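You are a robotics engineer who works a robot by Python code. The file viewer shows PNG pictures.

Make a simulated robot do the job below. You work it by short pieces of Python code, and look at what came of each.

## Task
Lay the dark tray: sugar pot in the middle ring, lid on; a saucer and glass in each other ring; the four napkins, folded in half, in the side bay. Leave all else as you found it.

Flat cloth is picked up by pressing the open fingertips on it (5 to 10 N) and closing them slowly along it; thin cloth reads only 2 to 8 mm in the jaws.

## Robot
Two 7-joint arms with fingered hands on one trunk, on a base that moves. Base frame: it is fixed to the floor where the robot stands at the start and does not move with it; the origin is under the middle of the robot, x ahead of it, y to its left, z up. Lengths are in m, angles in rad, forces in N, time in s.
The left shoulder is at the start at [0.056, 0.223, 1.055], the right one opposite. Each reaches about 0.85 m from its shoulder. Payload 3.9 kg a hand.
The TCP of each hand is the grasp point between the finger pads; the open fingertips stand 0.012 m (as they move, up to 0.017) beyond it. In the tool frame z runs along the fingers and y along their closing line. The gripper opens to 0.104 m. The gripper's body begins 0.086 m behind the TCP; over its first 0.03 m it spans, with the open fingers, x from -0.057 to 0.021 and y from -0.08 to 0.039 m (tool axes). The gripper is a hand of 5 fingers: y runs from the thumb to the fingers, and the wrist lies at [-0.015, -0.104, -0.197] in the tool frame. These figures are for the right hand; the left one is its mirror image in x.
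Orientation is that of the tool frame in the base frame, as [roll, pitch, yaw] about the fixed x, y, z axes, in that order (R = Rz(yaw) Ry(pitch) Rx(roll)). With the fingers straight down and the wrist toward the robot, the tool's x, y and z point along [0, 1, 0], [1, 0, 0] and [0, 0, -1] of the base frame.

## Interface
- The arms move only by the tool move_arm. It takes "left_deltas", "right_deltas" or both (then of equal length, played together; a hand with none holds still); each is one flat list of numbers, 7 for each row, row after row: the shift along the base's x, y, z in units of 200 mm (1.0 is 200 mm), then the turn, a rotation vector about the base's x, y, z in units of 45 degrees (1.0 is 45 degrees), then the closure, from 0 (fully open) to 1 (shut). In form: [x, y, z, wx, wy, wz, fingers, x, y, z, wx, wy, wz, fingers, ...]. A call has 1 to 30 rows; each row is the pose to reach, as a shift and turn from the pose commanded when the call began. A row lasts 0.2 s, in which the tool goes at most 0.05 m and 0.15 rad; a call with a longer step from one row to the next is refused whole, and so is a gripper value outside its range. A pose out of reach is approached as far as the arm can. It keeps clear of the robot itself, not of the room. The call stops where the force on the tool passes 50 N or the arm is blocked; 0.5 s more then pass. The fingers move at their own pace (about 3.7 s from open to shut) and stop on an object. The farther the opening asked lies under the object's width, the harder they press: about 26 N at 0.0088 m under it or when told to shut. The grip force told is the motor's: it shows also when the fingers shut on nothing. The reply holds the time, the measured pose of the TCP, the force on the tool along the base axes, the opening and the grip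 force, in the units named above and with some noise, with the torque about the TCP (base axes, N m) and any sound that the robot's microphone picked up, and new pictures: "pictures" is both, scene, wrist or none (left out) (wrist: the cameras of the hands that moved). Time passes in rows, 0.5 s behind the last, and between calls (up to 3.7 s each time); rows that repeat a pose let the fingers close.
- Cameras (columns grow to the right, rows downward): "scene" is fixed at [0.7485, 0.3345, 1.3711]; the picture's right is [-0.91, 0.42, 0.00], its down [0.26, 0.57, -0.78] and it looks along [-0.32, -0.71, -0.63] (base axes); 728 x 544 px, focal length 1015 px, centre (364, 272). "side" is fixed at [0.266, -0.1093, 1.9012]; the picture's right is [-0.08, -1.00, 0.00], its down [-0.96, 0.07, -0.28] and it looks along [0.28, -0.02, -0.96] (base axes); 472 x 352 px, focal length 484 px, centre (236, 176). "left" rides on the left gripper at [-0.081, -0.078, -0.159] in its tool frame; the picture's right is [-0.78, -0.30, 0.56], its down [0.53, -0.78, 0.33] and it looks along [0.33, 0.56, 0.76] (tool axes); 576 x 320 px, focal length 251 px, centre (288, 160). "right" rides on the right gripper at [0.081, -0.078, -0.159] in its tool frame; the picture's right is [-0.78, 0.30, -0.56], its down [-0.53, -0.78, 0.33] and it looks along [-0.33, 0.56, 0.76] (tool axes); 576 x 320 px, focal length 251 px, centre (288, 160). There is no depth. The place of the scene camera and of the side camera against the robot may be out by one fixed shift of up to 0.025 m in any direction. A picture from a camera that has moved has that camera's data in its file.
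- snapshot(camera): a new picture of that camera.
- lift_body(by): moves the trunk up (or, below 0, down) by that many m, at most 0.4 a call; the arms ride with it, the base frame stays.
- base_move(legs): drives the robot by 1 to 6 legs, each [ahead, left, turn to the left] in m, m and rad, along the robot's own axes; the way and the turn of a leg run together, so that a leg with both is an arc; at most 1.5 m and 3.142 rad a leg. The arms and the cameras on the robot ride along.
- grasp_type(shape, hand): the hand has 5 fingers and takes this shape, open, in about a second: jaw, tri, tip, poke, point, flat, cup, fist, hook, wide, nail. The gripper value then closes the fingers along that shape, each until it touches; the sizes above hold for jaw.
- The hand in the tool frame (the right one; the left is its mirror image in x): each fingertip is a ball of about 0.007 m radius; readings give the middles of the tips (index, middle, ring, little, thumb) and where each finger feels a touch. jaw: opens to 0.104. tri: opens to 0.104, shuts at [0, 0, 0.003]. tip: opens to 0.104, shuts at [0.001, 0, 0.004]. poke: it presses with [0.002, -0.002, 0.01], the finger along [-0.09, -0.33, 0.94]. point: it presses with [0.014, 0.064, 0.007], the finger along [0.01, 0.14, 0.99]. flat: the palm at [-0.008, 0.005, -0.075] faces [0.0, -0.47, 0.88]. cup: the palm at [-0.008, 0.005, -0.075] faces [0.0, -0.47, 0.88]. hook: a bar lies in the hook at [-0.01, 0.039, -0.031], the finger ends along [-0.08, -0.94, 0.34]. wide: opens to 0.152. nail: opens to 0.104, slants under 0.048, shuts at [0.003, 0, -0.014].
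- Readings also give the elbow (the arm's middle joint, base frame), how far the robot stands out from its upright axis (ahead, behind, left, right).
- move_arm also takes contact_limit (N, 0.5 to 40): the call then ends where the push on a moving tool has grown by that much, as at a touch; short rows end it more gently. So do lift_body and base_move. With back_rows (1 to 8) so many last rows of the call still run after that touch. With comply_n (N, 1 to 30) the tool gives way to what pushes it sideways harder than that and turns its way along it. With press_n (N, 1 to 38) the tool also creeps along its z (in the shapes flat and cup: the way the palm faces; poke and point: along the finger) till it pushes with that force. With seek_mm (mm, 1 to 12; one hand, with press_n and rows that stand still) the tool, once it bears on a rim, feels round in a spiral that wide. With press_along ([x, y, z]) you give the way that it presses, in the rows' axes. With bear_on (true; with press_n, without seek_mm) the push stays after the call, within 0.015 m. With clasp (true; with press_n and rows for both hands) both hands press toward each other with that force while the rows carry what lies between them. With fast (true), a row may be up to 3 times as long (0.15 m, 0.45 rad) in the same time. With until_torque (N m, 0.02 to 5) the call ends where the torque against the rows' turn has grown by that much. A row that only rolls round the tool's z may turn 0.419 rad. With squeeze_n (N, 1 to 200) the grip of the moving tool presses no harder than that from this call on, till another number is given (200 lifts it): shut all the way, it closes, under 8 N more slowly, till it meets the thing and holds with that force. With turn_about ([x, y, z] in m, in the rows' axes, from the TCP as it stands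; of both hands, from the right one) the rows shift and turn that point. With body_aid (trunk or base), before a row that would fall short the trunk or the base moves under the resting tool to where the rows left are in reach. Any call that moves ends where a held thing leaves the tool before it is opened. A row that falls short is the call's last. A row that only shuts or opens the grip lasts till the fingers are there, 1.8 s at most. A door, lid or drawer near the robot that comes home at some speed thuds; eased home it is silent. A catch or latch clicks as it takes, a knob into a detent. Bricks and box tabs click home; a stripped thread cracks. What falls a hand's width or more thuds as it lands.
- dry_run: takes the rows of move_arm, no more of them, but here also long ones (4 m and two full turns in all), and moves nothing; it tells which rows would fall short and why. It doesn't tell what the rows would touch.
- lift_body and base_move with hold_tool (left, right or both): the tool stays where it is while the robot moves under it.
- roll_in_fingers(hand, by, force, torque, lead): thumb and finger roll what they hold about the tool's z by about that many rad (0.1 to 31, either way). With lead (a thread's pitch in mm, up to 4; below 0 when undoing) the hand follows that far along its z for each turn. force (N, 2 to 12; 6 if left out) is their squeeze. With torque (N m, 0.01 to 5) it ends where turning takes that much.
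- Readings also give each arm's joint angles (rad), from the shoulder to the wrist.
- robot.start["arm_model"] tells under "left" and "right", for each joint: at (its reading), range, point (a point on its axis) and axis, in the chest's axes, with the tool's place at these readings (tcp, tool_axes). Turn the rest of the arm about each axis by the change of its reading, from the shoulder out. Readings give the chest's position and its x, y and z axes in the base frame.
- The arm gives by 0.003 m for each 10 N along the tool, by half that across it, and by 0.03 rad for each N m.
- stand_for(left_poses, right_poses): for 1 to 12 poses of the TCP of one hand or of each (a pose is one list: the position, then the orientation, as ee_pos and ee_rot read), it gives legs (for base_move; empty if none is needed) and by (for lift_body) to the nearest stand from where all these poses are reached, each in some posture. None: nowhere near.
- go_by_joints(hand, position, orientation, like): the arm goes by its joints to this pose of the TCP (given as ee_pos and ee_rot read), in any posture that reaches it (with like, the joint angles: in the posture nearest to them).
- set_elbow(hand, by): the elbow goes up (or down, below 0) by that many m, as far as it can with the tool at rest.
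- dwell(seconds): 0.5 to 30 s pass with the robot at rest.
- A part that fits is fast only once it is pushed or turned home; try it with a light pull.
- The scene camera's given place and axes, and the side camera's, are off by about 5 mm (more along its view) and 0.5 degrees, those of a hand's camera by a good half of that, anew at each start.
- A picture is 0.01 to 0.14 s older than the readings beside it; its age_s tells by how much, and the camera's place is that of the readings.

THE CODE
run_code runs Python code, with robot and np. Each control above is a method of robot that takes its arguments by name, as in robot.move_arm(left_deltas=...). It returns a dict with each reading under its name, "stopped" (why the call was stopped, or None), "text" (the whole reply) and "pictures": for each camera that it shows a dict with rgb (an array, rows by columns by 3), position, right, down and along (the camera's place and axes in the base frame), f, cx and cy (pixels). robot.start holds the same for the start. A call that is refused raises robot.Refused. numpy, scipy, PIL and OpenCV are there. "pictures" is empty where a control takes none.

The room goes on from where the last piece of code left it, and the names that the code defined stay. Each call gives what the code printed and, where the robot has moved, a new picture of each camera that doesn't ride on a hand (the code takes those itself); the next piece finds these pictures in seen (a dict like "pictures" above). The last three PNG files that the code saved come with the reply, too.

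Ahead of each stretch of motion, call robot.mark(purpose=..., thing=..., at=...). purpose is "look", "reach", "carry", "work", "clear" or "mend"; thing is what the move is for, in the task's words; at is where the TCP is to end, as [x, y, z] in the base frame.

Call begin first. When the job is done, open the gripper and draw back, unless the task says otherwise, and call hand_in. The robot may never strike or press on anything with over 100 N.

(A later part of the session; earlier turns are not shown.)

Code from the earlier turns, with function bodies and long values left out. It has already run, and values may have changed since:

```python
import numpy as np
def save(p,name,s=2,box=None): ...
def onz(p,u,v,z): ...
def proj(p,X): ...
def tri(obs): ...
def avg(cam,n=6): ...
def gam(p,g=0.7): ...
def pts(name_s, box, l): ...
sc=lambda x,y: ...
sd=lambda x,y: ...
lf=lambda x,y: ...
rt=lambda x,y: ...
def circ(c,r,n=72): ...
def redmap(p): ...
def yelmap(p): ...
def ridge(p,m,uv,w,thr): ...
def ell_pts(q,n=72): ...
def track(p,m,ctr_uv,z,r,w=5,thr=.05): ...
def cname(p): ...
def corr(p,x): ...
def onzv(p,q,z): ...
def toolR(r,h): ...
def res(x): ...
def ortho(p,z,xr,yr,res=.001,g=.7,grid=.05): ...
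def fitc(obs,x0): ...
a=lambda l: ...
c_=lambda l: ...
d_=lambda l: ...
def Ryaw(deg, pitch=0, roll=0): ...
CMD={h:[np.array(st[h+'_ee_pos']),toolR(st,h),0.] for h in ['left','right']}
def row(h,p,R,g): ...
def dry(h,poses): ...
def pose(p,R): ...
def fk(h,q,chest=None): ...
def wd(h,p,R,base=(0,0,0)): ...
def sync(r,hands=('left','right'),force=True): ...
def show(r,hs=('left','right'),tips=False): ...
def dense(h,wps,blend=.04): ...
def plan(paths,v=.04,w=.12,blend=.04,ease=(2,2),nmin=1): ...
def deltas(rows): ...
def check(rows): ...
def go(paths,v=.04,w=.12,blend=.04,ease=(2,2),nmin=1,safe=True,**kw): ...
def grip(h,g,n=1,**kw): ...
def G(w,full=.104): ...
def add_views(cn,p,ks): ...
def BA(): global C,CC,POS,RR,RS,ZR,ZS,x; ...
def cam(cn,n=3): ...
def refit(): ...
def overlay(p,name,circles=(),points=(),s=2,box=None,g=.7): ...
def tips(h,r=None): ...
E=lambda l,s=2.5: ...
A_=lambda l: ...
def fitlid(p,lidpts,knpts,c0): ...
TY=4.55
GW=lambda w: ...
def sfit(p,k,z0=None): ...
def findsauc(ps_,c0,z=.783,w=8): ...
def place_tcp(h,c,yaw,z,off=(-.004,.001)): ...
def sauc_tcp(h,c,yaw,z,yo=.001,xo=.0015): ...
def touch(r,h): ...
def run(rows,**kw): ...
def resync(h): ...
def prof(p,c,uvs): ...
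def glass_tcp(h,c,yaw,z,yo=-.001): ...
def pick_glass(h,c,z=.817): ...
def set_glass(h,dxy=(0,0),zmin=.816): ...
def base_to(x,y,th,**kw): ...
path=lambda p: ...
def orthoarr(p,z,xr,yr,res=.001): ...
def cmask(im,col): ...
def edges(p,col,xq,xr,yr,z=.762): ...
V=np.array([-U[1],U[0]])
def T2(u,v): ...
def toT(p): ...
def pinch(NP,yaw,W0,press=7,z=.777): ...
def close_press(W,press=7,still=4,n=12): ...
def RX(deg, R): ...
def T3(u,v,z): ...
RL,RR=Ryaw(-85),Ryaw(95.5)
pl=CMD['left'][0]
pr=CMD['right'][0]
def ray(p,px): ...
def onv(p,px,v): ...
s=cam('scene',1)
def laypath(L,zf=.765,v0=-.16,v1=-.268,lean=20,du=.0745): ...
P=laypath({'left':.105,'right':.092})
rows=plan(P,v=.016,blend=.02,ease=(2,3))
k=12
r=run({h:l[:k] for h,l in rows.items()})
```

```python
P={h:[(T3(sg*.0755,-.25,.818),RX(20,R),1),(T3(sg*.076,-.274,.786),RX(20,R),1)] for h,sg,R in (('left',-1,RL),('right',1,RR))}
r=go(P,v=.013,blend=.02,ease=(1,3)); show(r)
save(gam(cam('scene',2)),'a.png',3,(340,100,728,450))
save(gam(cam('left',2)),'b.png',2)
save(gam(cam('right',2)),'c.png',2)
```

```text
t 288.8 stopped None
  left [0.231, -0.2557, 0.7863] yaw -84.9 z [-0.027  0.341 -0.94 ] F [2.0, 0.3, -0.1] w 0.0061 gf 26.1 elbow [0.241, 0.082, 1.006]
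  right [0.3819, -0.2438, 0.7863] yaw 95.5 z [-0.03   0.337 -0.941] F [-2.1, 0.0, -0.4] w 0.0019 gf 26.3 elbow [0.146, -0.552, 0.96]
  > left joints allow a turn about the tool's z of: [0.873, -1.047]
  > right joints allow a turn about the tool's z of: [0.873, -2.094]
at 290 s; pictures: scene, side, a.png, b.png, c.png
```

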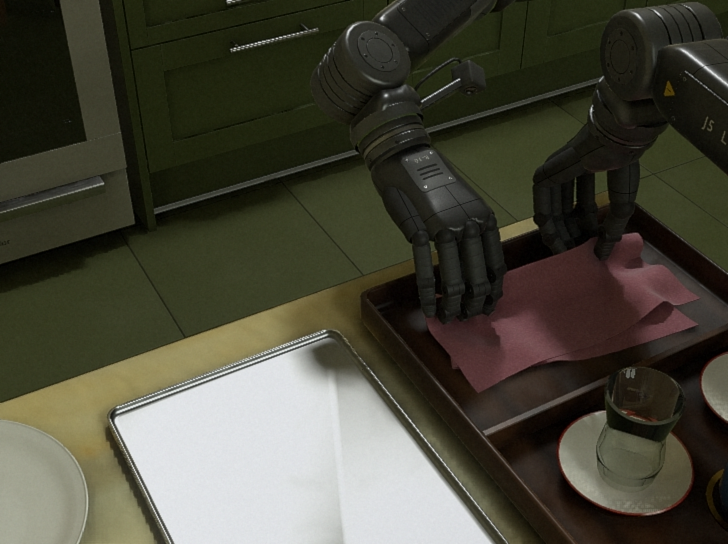

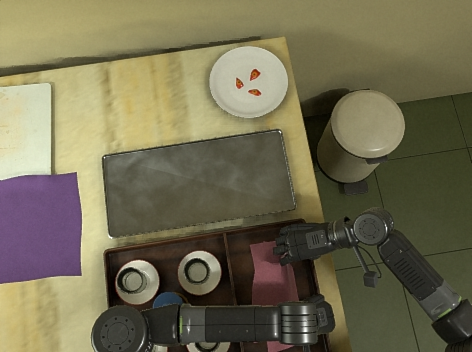

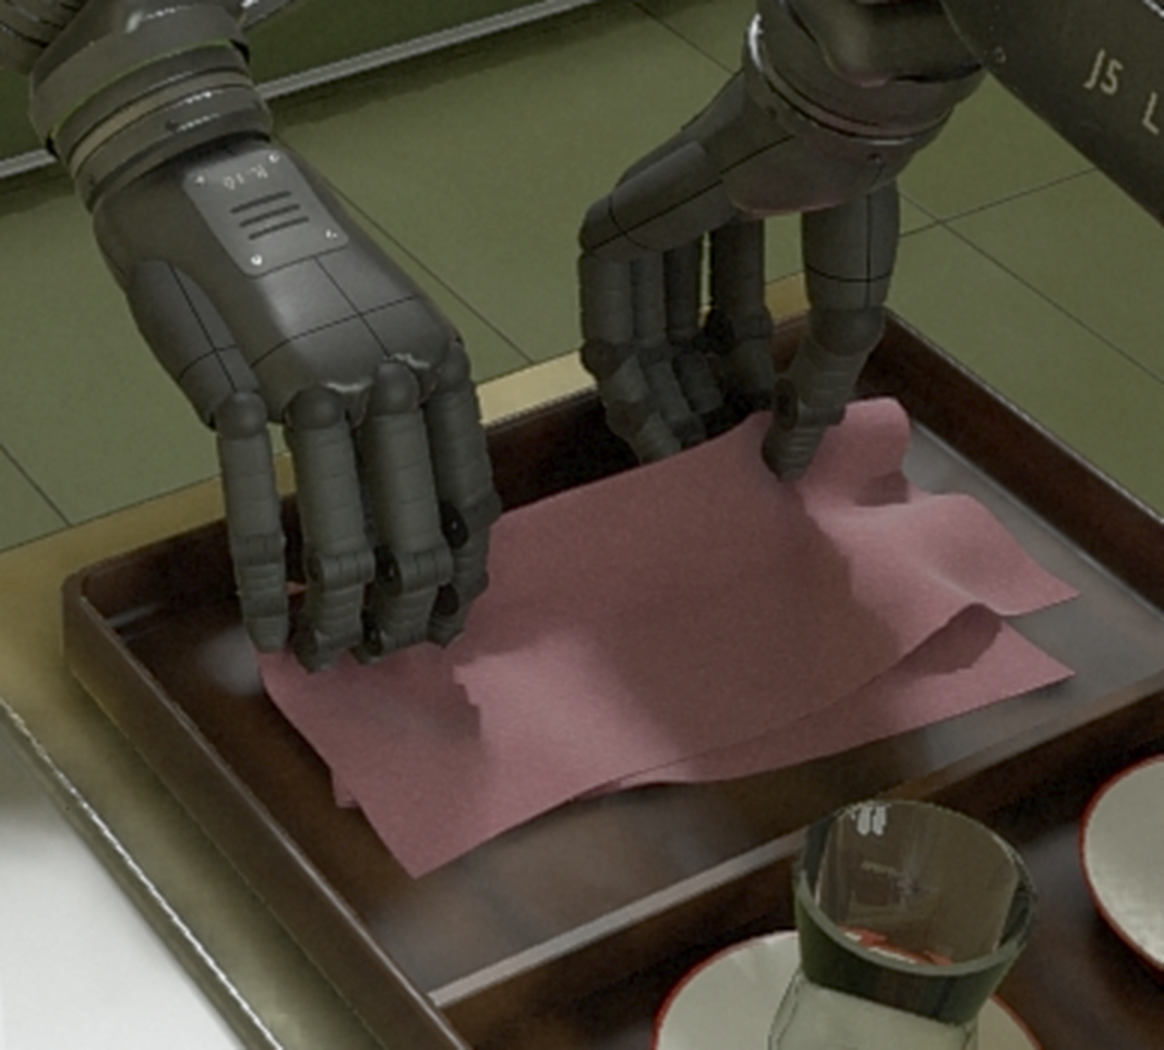

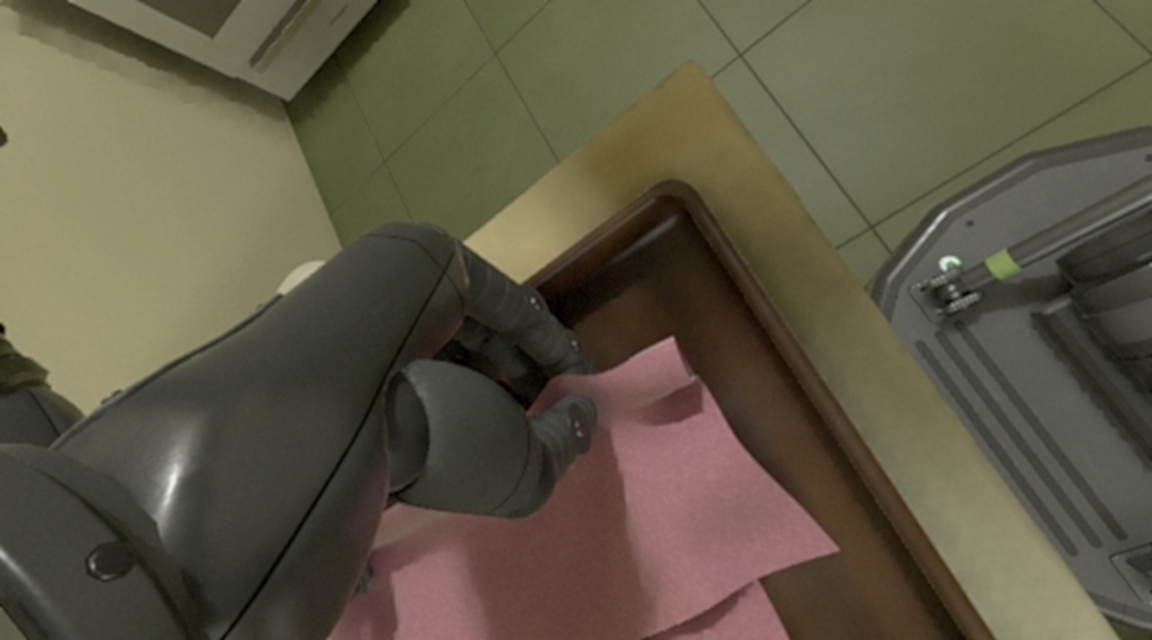

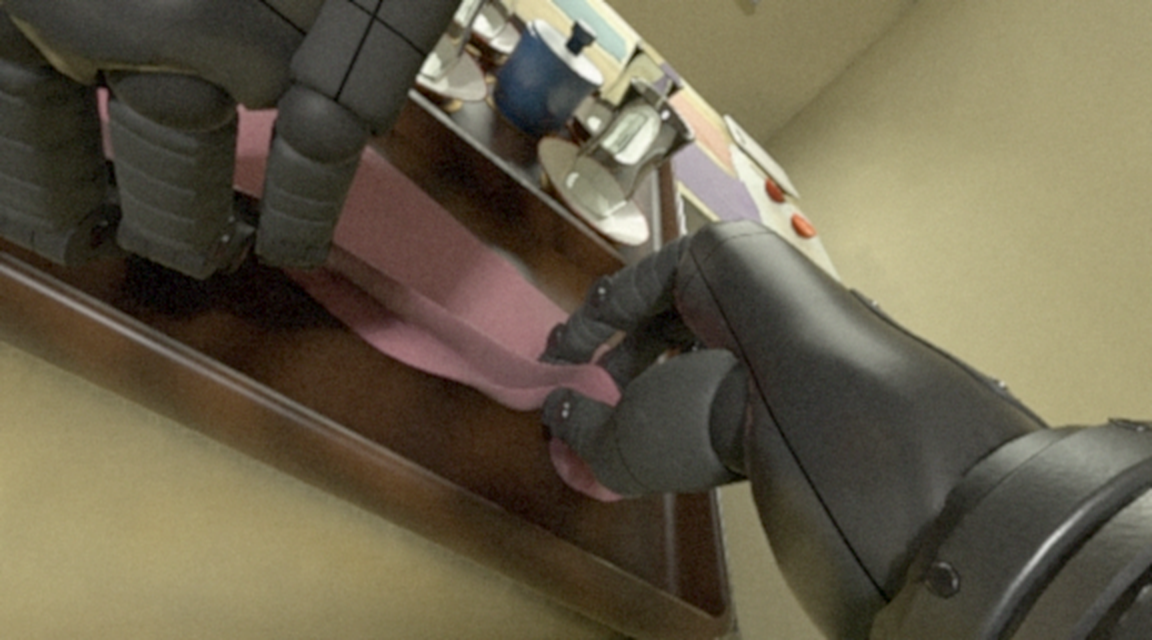

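```python
robot.mark(purpose='clear',thing='pink napkin',at=T3(.076,-.27,.87).tolist())
r=run({h:[(CMD[h][0],CMD[h][1],G(.026))]*1 for h in ('left','right')}); show(r)
save(gam(cam('scene',1)),'a.png',3,(340,100,728,450))
P={h:[(T3(sg*.076,-.286,.803),RX(20,R),G(.03)),(T3(sg*.076,-.29,.83),RX(15,R),G(.04)),(T3(sg*.076,-.28,.88),RX(5,R),G(.05))] for h,sg,R in (('left',-1,RL),('right',1,RR))}
r=go(P,v=.018,blend=.015,ease=(2,2)); show(r)
save(gam(cam('scene',2)),'b.png',3,(340,100,728,450))
save(gam(cam('right',2)),'c.png',2)
```

```text
t 291.8 stopped None
  left [0.2306, -0.2543, 0.7867] yaw -84.9 z [-0.025  0.336 -0.942] F [-1.0, 5.4, 3.6] w 0.0262 gf 0.0 elbow [0.241, 0.083, 1.006]
  right [0.3823, -0.2429, 0.7861] yaw 95.6 z [-0.031  0.337 -0.941] F [0.2, 0.3, -0.7] w 0.0258 gf 0.0 elbow [0.147, -0.551, 0.959]
  > left_mean force: [0.31, 2.39, 1.41]
  > left_touch: [-, [0.0116, 0.0487, -0.0216], -, -, -]
  > right_mean force: [-0.68, 0.26, -0.5]
  > left joints allow a turn about the tool's z of: [0.873, -1.047]
  > right joints allow a turn about the tool's z of: [0.873, -2.094]
t 293.9 stopped None
  left [0.2313, -0.2613, 0.8802] yaw -84.9 z [-0.008  0.09  -0.996] F [-0.3, -0.2, -0.4] w 0.049 gf 0.1 elbow [0.251, 0.13, 1.071]
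  right [0.3828, -0.2495, 0.879] yaw 95.4 z [-0.011  0.09  -0.996] F [0.0, 0.2, -0.8] w 0.049 gf 0.1 elbow [0.17, -0.547, 1.011]
  > left joints allow a turn about the tool's z of: [1.396, -1.396]
  > right joints allow a turn about the tool's z of: [1.92, -2.269]
at 294 s; pictures: scene, side, a.png, b.png, c.png
```

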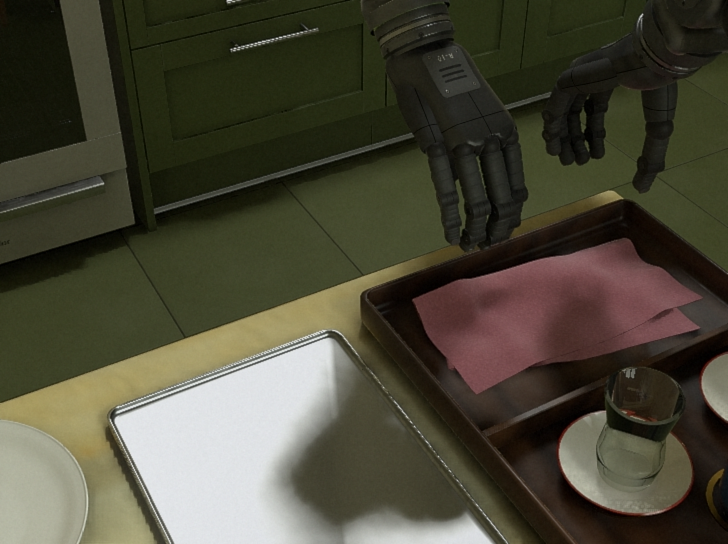

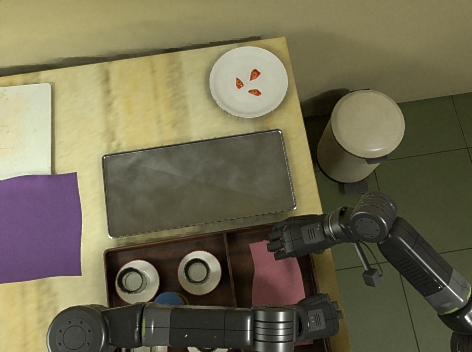

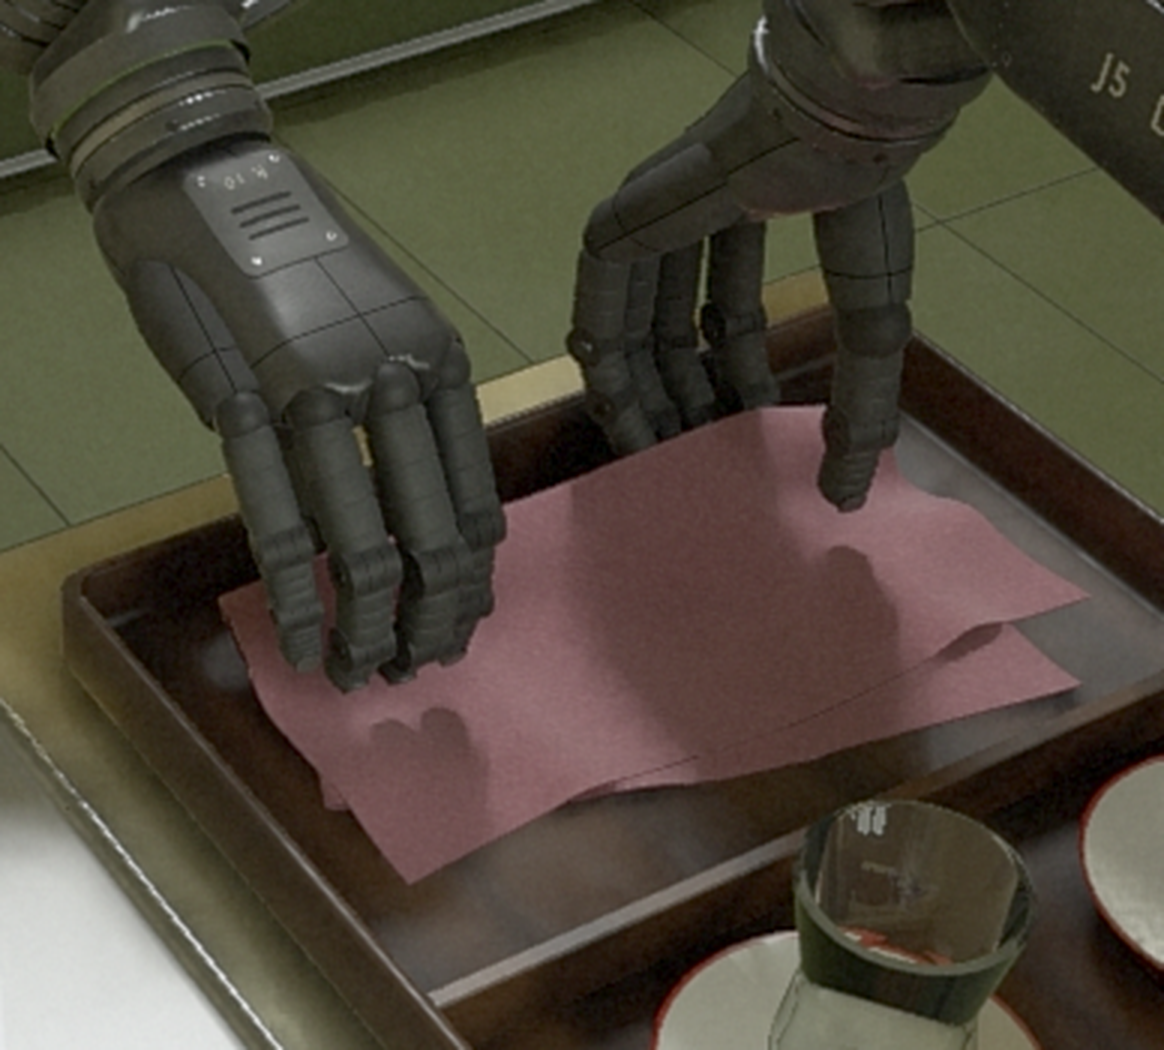

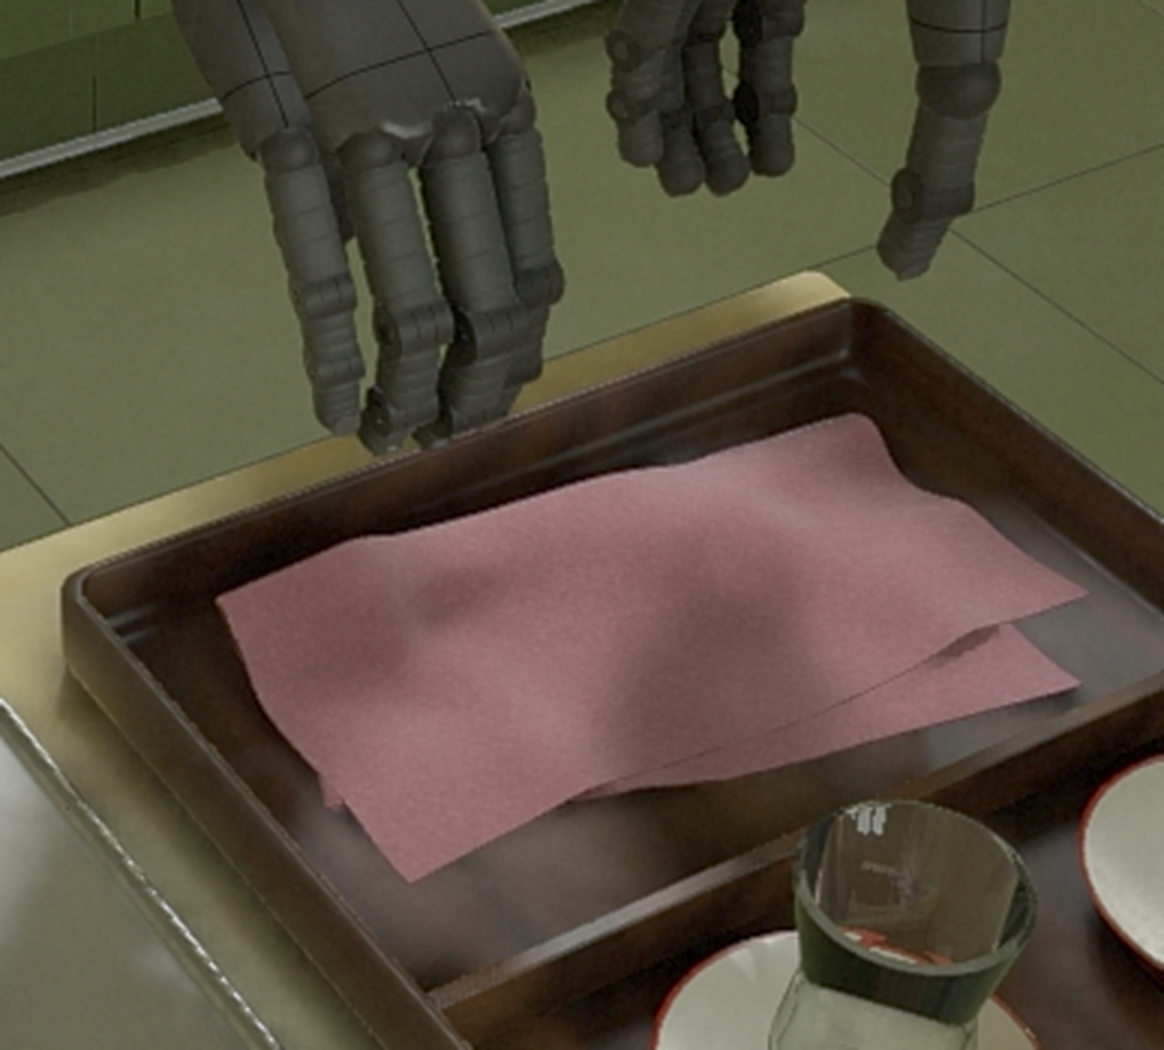

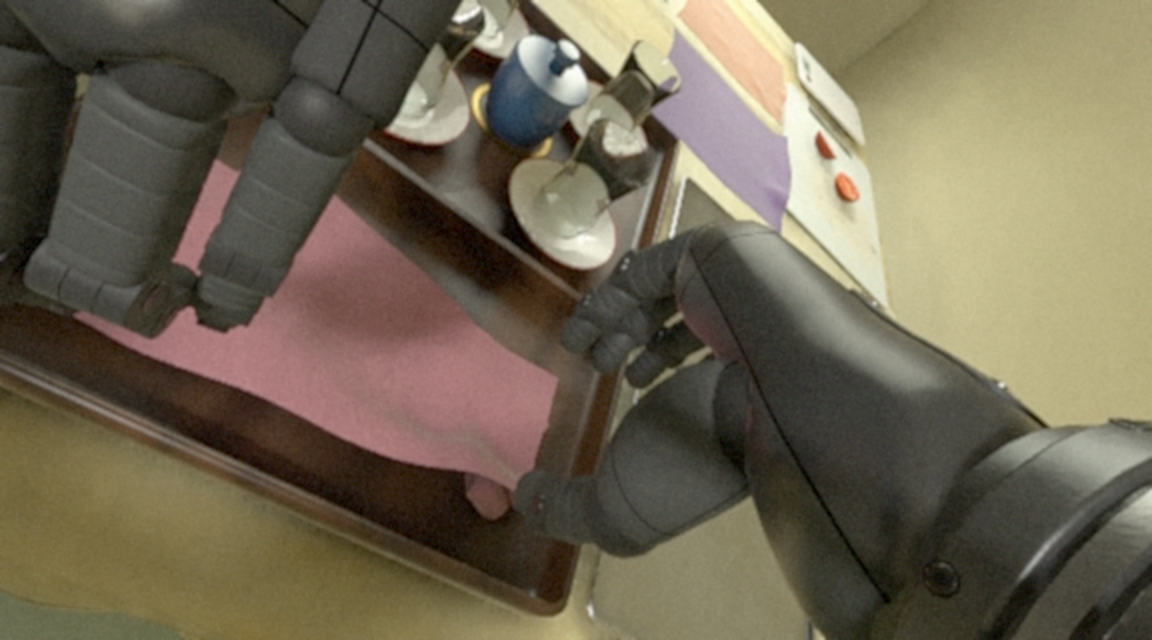

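```python
s=cam('scene',4)
def sp(px,sc=3,o=(340,100)): return (o[0]+(px[0]+.5)/sc-.5,o[1]+(px[1]+.5)/sc-.5)
for n,px,z in (('top far',(412,882),.767),('bot far',(326,809),.766),('top near',(1088,594),.767),('bot near',(1080,684),.766),('fold far',(217,599),.775),('fold near',(862,414),.778),('fold mid',(600,478),.775)):
    print(n,toT(onz(s,sp(px),z)[:2]).round(4))
ortho(gam(s),.768,(0.12,.48),(-.34,-.04),.0004).save('a.png')
ortho(gam(cam('right',3)),.768,(0.12,.48),(-.34,-.04),.0004).save('b.png')
ortho(gam(cam('left',3)),.768,(0.12,.48),(-.34,-.04),.0004).save('c.png')
```

```text
Traceback (most recent call last):
  File "code94", line 4, in <module>
    print(n,toT(onz(s,sp(px),z)[:2]).round(4))
                ~~~^^^^^^^^^^^^
TypeError: onz() missing 1 required positional argument: 'z'
at 294 s; pictures: none, as the robot has not moved
```

```python
def oz(p,px,z):
    o,d=ray(p,px); return o+d*(z-o[2])/d[2]
for n,px,z in (('top far',(412,882),.767),('bot far',(326,809),.766),('top near',(1088,594),.767),('bot near',(1080,684),.766),('fold far',(217,599),.775),('fold near',(862,414),.778),('fold mid',(600,478),.775)):
    print(n,toT(oz(s,sp(px),z)[:2]).round(4))
ortho(gam(s),.768,(0.12,.48),(-.34,-.04),.0004).save('a.png')
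ortho(gam(cam('right',3)),.768,(0.12,.48),(-.34,-.04),.0004).save('b.png')
ortho(gam(cam('left',3)),.768,(0.12,.48),(-.34,-.04),.0004).save('c.png')
```

```text
top far [ 0.1176 -0.1931]
bot far [ 0.1222 -0.2291]
top near [-0.1309 -0.1958]
bot near [-0.1008 -0.167 ]
fold far [ 0.108  -0.3128]
fold near [-0.1194 -0.2892]
fold mid [-0.0279 -0.3055]
at 294 s; pictures: a.png, b.png, c.png
```

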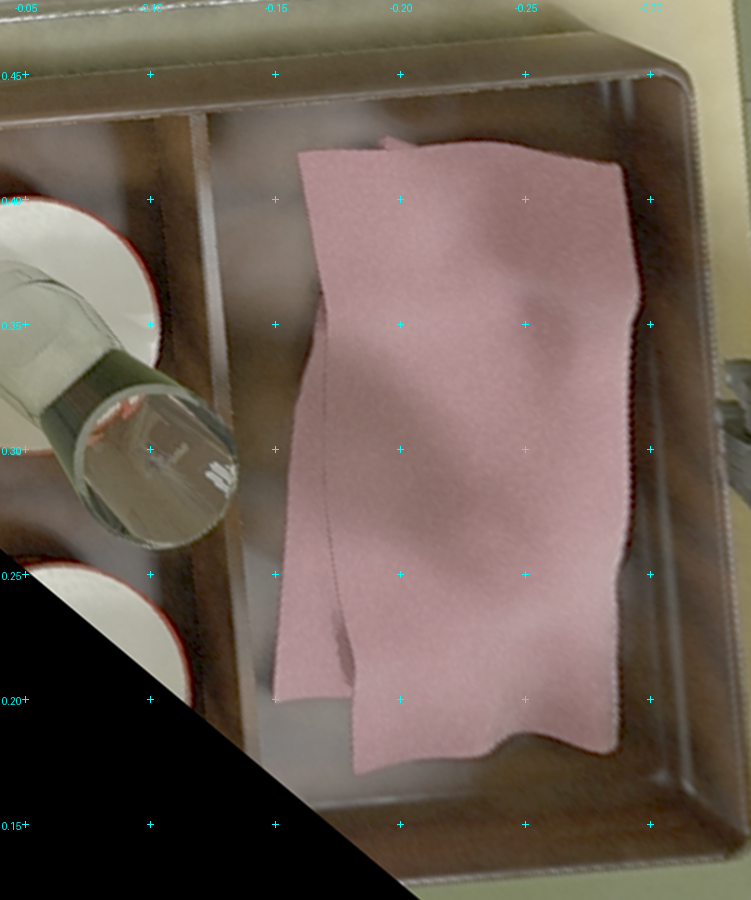

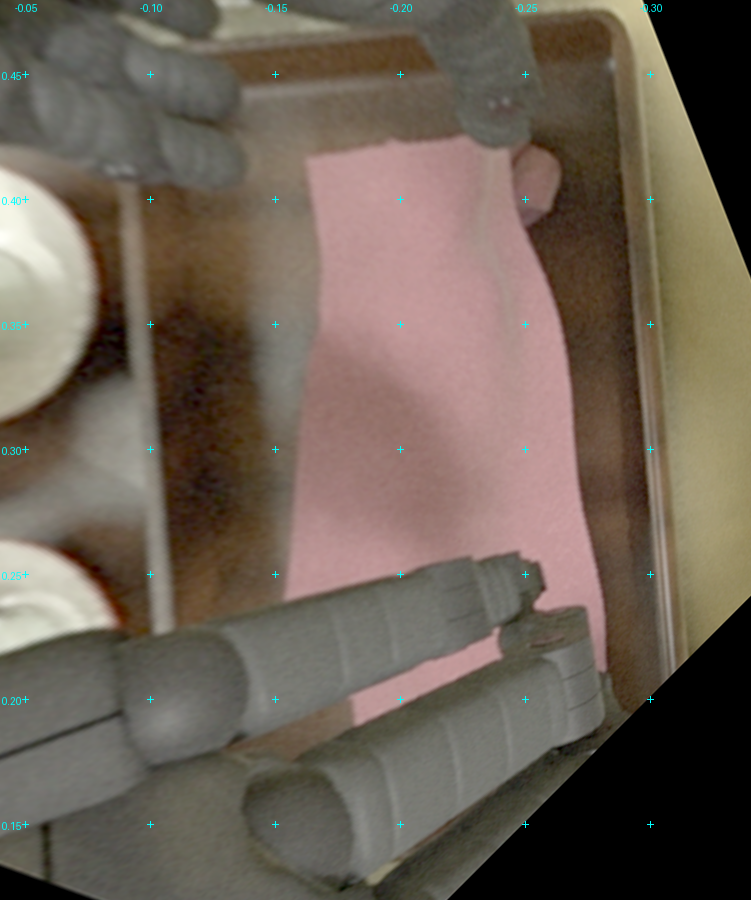

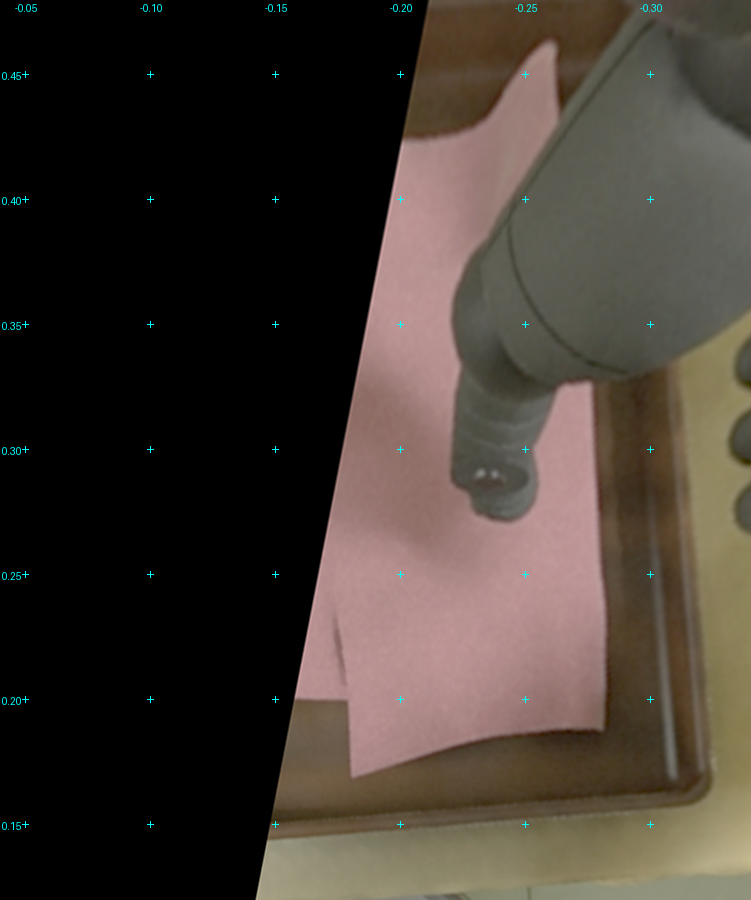

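```python
H2=('left','right')
def gather(hs,w0,dirn,step=.0045,dz=-.0012,tries=4):
    """close from w0 with the outer digit standing still (the TCP goes along dirn)"""
    p0={h:CMD[h][0].copy() for h in hs}; w={h:w0 for h in hs}; sink=0
    for t in range(tries):
        n=int(np.ceil(max(w.values())/step)); rows={}
        for h in hs:
            ws=list(np.linspace(w[h],0,n+1)[1:])+[0]*2
            rows[h]=[(np.r_[p0[h][:2]+np.array(dirn[:2])*(w0-max(x,.005))/2,CMD[h][0][2]+sink],CMD[h][1],G(x)) for x in ws]
        r=run(rows); print('gather',r['stopped'],[(r[h+'_grip_width'],r[h+'_ft_force'][2]) for h in hs])
        if not r['stopped']: break
        w={h:max(r[h+'_grip_width']-.002,0) for h in hs}; sink=dz
        for h in hs: CMD[h][0]=np.array(r[h+'_ee_pos'])
    return r
def press(hs,f,n=4):
    r=run({h:[(CMD[h][0],CMD[h][1],CMD[h][2])]*n for h in hs},press_n=f); print('press',r['stopped'],[(r[h+'_ee_pos'],r[h+'_ft_force']) for h in hs]); return r
resync('left'); resync('right')
w0=.046
pL=T3(-.112,-.204-(w0/2+.007),.780); pR=T3(.08,-.2035-(w0/2+.009),.780)
robot.mark(purpose='mend',thing='pink napkin',at=pR.tolist())
RL,RR=Ryaw(TY-90),Ryaw(TY+90)
r=go({'left':[(pL+[0,0,.04],RL,G(w0)),(pL,RL,G(w0))],'right':[(pR+[0,0,.04],RR,G(w0)),(pR,RR,G(w0))]},v=.025,blend=.02,ease=(2,3)); show(r)
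r=press(H2,4); show(r,tips=True)
save(gam(cam('scene',2)),'a.png',3,(340,100,728,450))
save(gam(cam('left',2)),'b.png',2)
save(gam(cam('right',2)),'c.png',2)
```

```text
t 295.9 stopped None
  left [0.1922, -0.2202, 0.7799] yaw -85.3 z [-0.002  0.    -1.   ] F [-0.3, 0.1, -0.4] w 0.0464 gf 0.1 elbow [0.244, 0.185, 1.002]
  right [0.3843, -0.2054, 0.7809] yaw 94.7 z [ 0.002 -0.005 -1.   ] F [-0.1, -0.1, -0.4] w 0.0464 gf 0.0 elbow [0.19, -0.52, 0.978]
  > left joints allow a turn about the tool's z of: [2.094, -1.92]
  > right joints allow a turn about the tool's z of: [3.316, -2.443]
press None [([0.1922, -0.2203, 0.7783], [-0.3, -0.1, 5.9]), ([0.3836, -0.2051, 0.7787], [-0.4, 0.1, 5.4])]
t 297.1 stopped None
  left [0.1922, -0.2203, 0.7783] yaw -85.3 z [ 0.001 -0.007 -1.   ] F [-0.3, -0.1, 5.9] w 0.0467 gf 0.0 elbow [0.243, 0.186, 1.0]
   tips [[-0.006, 0.0293, 0.0044], [0.0111, 0.03, 0.0031], [0.028, 0.0319, 0.0007], [0.0434, 0.0327, -0.0122], [-0.0001, -0.0312, 0.0037]]
  right [0.3836, -0.2051, 0.7787] yaw 94.7 z [ 0.005  0.    -1.   ] F [-0.4, 0.1, 5.4] w 0.0464 gf 0.0 elbow [0.189, -0.52, 0.977]
   tips [[0.0054, 0.0299, 0.0041], [-0.0105, 0.0298, 0.0045], [-0.0283, 0.0311, 0.0008], [-0.0422, 0.0328, -0.0122], [-0.0005, -0.0314, 0.0035]]
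  > left_mean force: [0.02, -0.12, 3.3]
  > right_mean force: [-0.14, 0.08, 2.45]
  > left joints allow a turn about the tool's z of: [2.094, -1.92]
  > right joints allow a turn about the tool's z of: [3.316, -2.443]
at 297 s; pictures: scene, side, a.png, b.png, c.png
```

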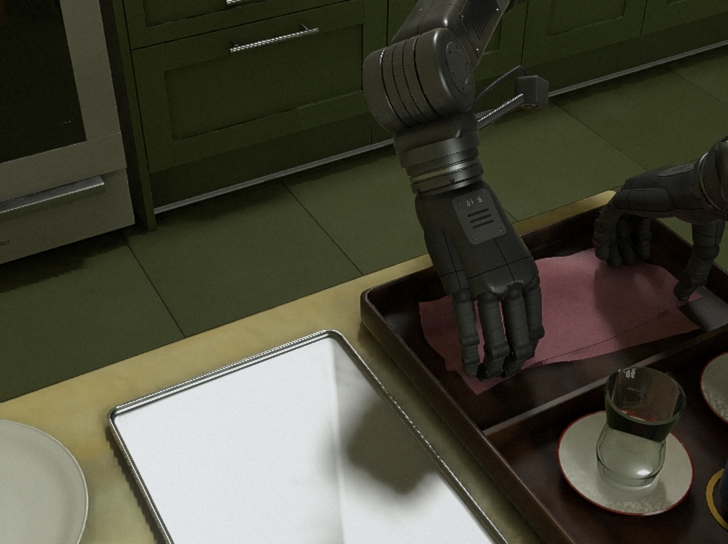

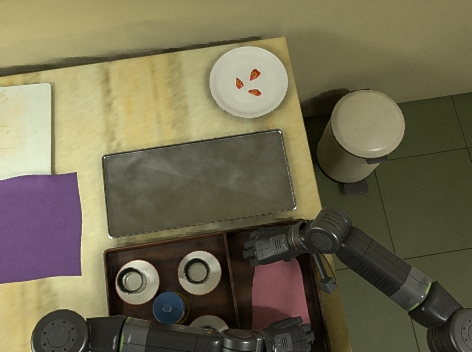

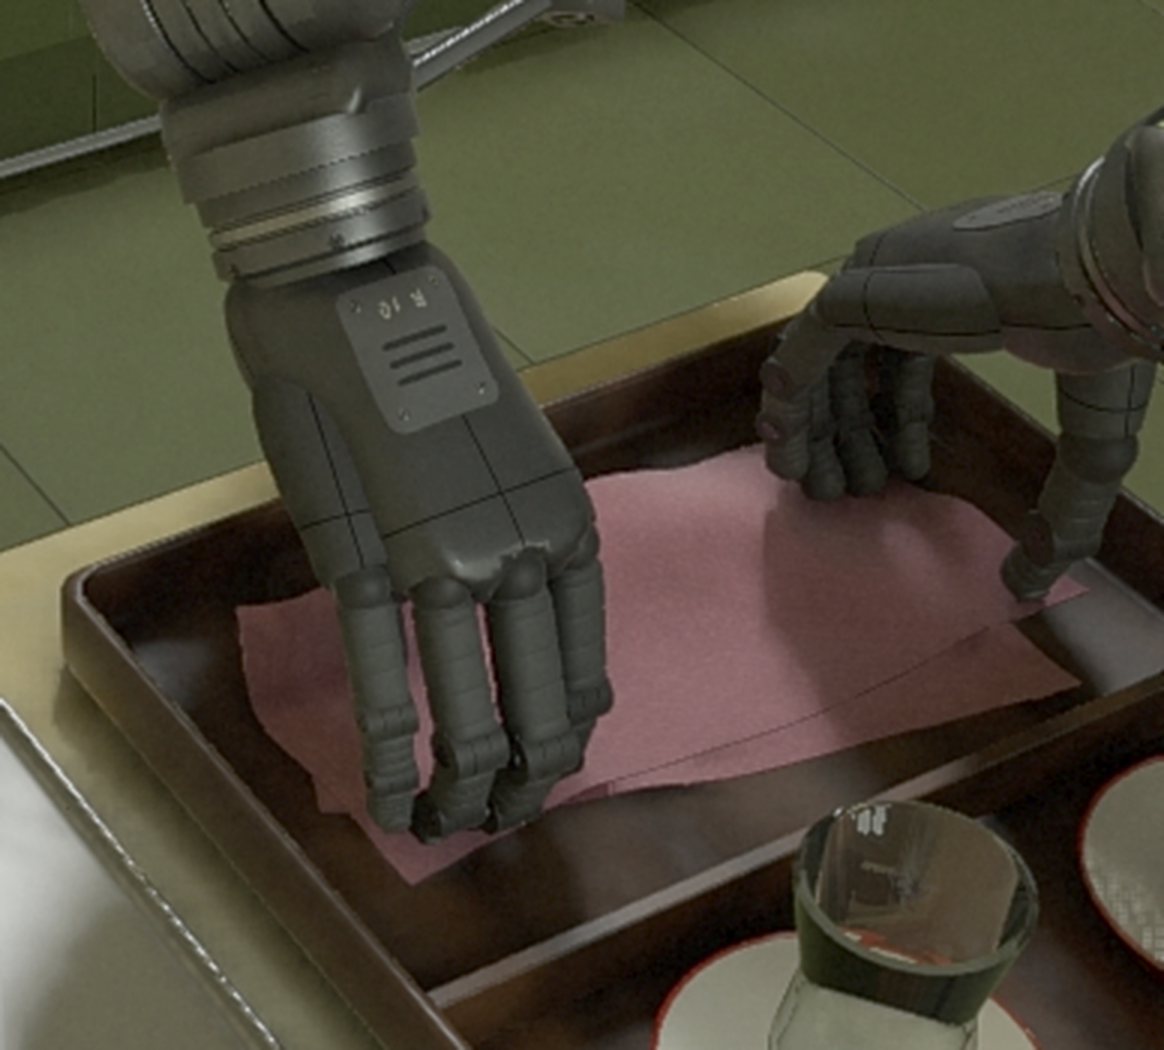

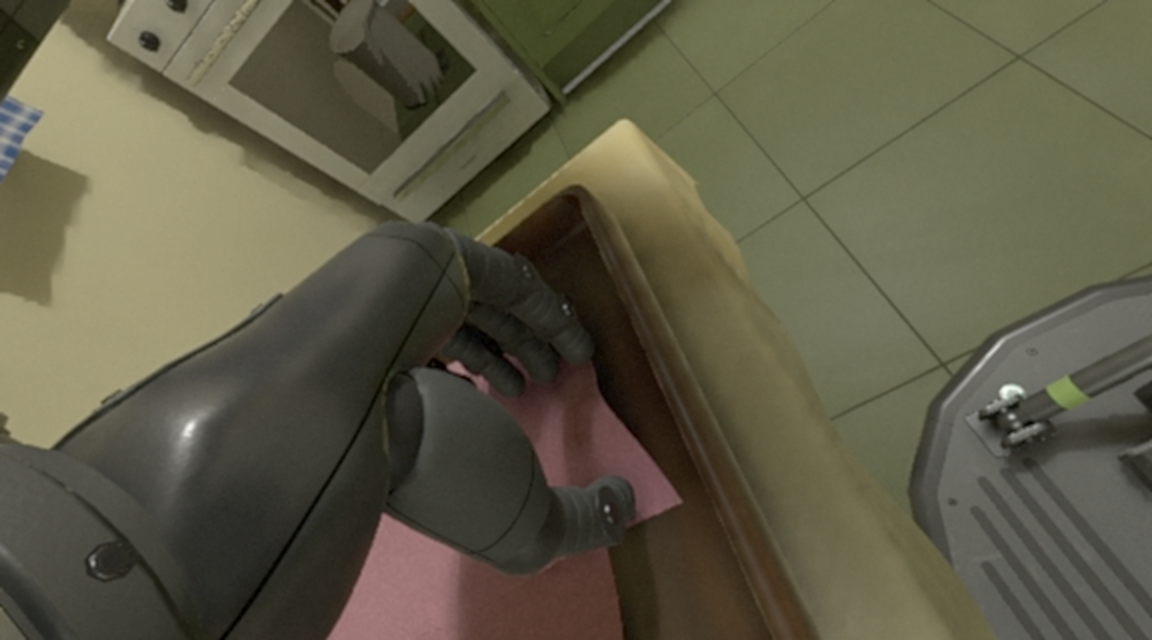

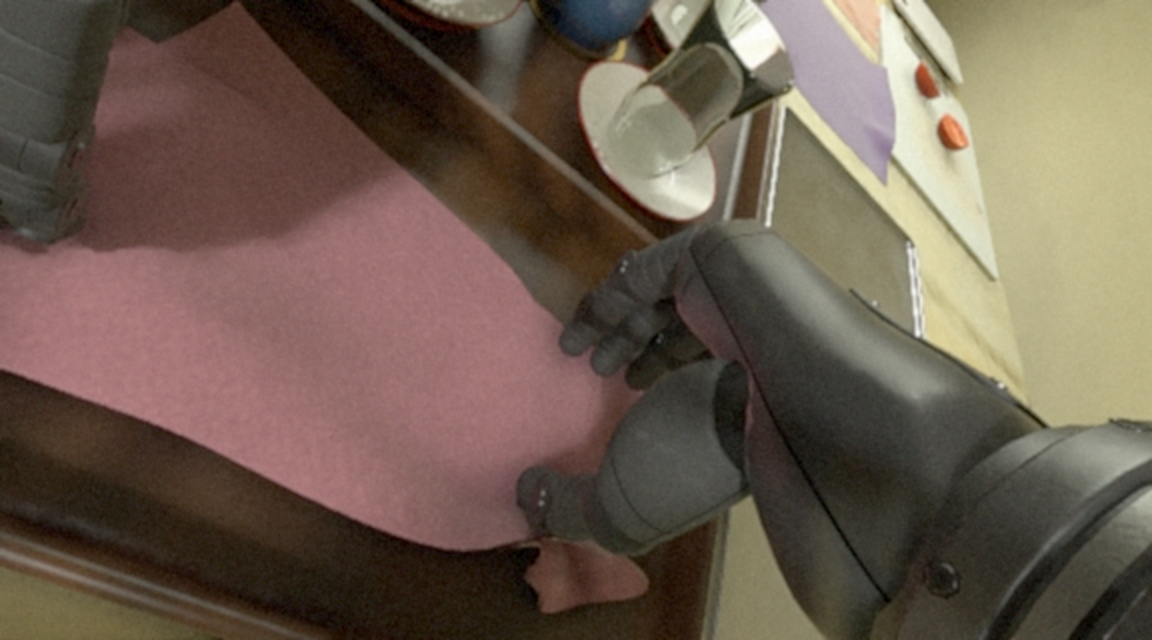

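```python
r=gather(H2,w0,V); show(r,tips=True)
save(gam(cam('scene',2)),'a.png',3,(340,100,728,450))
save(gam(cam('left',2)),'b.png',2)
save(gam(cam('right',2)),'c.png',2)
```

```text
gather None [(0.0057, 3.7), (0.0065, 4.5)]
t 300.2 stopped None
  left [0.1899, -0.1994, 0.7777] yaw -85.4 z [-0.002 -0.002 -1.   ] F [-0.8, -0.2, 3.7] w 0.0057 gf 26.1 elbow [0.24, 0.206, 1.0]
   tips [[-0.0007, 0.0102, 0.0031], [0.0107, 0.007, 0.0013], [0.0277, 0.0047, 0.0001], [0.0424, 0.0067, -0.0125], [0.0003, -0.0031, -0.0004]]
  right [0.3826, -0.1853, 0.7781] yaw 94.7 z [ 0.003 -0.003 -1.   ] F [-0.5, -0.4, 4.5] w 0.0065 gf 26.0 elbow [0.198, -0.509, 0.974]
   tips [[0.0046, 0.0101, 0.003], [-0.0102, 0.0105, 0.0032], [-0.0277, 0.0055, -0.0002], [-0.0437, 0.0072, -0.0121], [0.0007, -0.004, 0.0]]
  > left_mean force: [-0.78, -0.53, 3.66]
  > left_touch: [[-0.0029, 0.0124, 0.0092], -, -, -, -]
  > right_mean force: [-0.17, -0.7, 4.36]
  > left joints allow a turn about the tool's z of: [2.443, -2.094]
  > right joints allow a turn about the tool's z of: [3.316, -2.443]
at 300 s; pictures: scene, side, a.png, b.png, c.png
```

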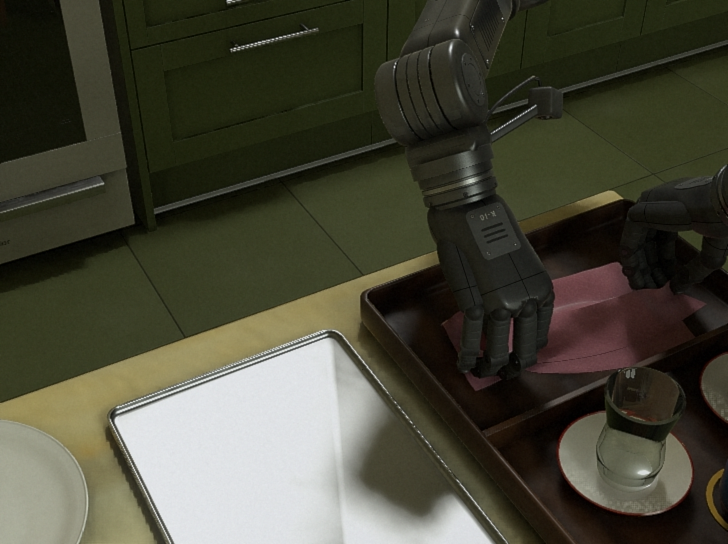

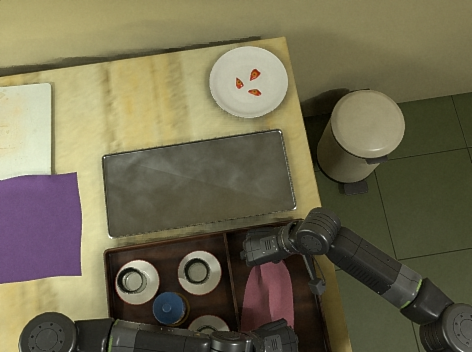

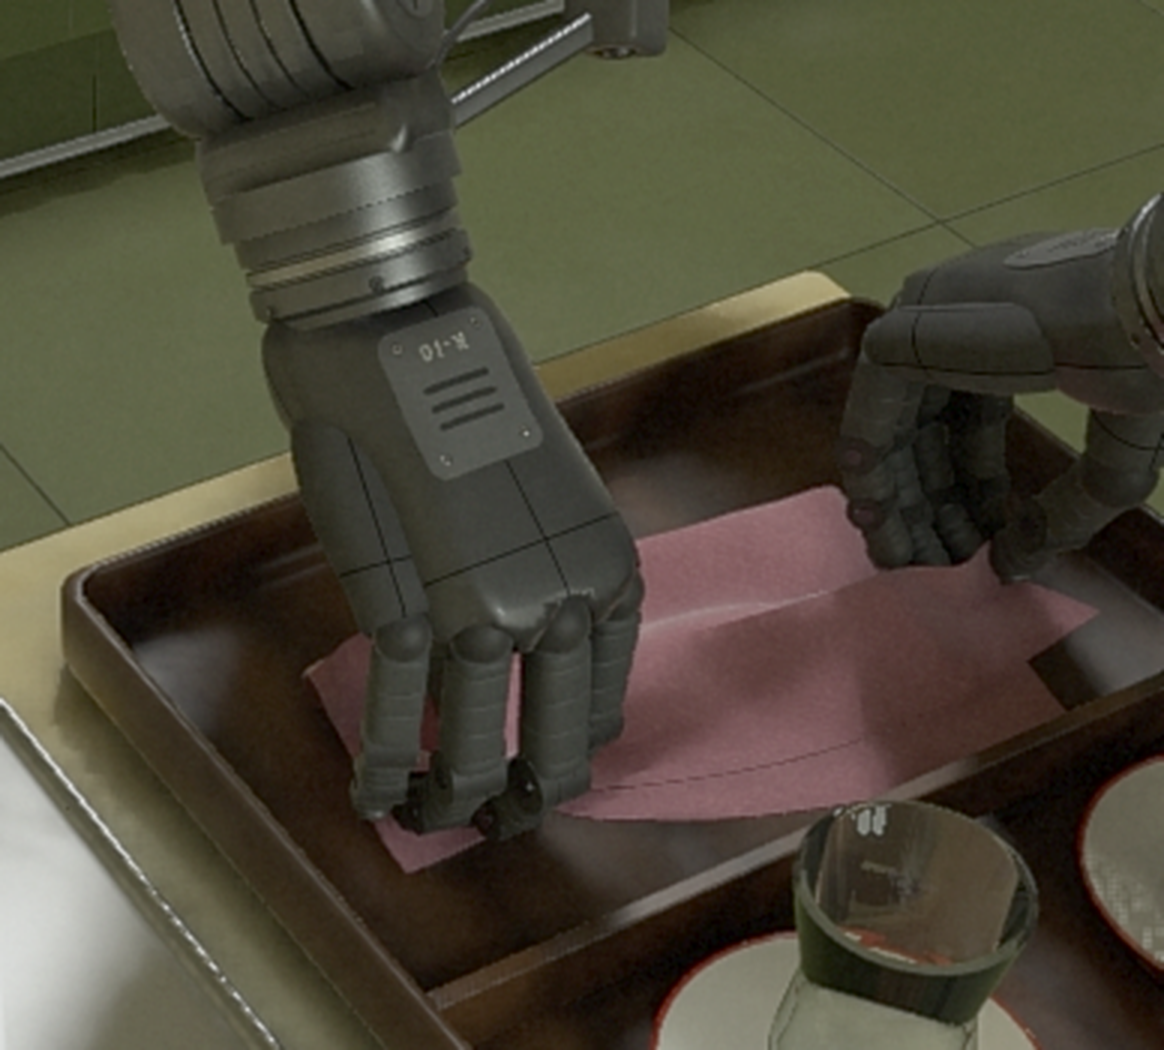

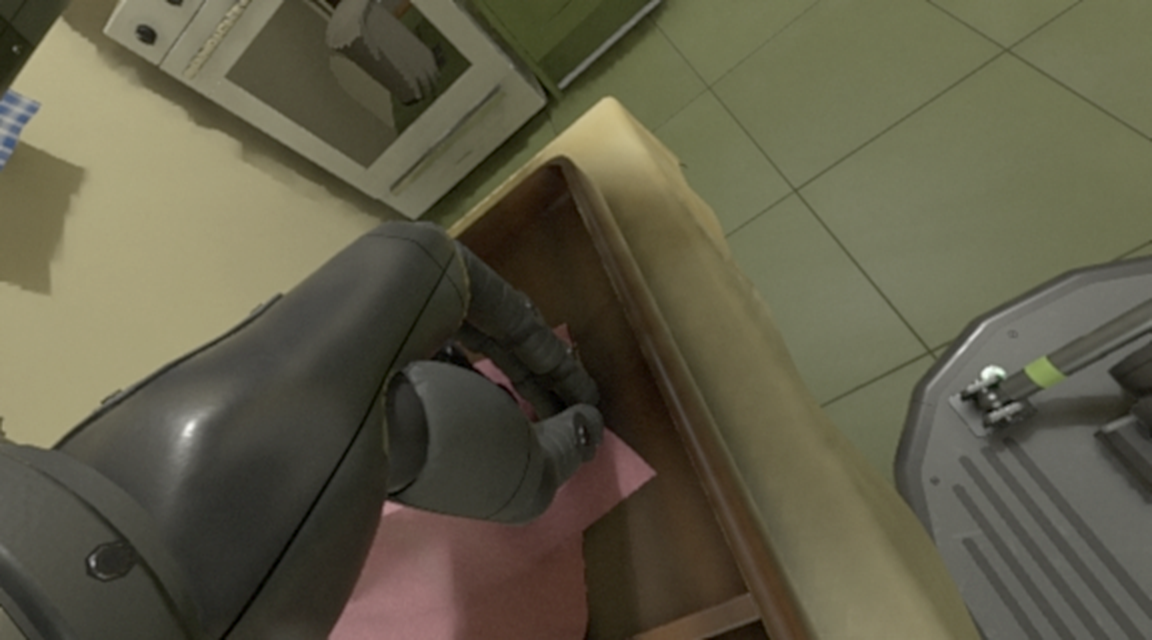

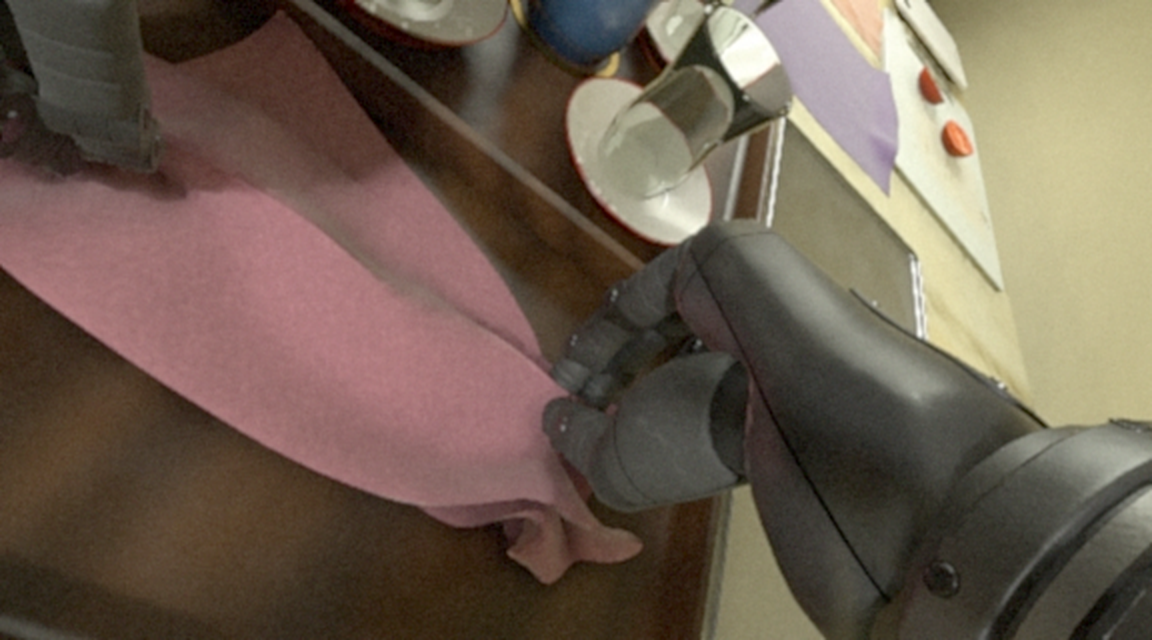

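```python
resync('left'); resync('right')
r=go({h:[(CMD[h][0]+[0,0,.05]+np.r_[-.01*V,0],None,1)] for h in H2},v=.012,ease=(3,2)); show(r,tips=True)
save(gam(cam('scene',2)),'a.png',3,(340,100,728,450))
save(gam(cam('left',2)),'b.png',2)
save(gam(cam('right',2)),'c.png',2)
```

```text
t 302.1 stopped None
  left [0.1918, -0.2096, 0.8263] yaw -85.3 z [-0.002  0.    -1.   ] F [-0.3, -0.1, -0.6] w 0.0057 gf 26.4 elbow [0.246, 0.196, 1.029]
   tips [[-0.0007, 0.0102, 0.0031], [0.0109, 0.0086, 0.0021], [0.0274, 0.0038, 0.0001], [0.0423, 0.0058, -0.0123], [0.0003, -0.0031, -0.0004]]
  right [0.3831, -0.1951, 0.8258] yaw 94.7 z [ 0.002 -0.003 -1.   ] F [0.2, 0.0, -0.8] w 0.0038 gf 26.1 elbow [0.198, -0.516, 0.992]
   tips [[0.0007, 0.0113, 0.0035], [-0.0109, 0.0046, 0.0026], [-0.0277, 0.0028, -0.0002], [-0.0438, 0.0059, -0.0126], [0.0022, -0.0024, 0.0002]]
  > left joints allow a turn about the tool's z of: [2.269, -2.094]
  > right joints allow a turn about the tool's z of: [3.316, -2.443]
at 302 s; pictures: scene, side, a.png, b.png, c.png
```

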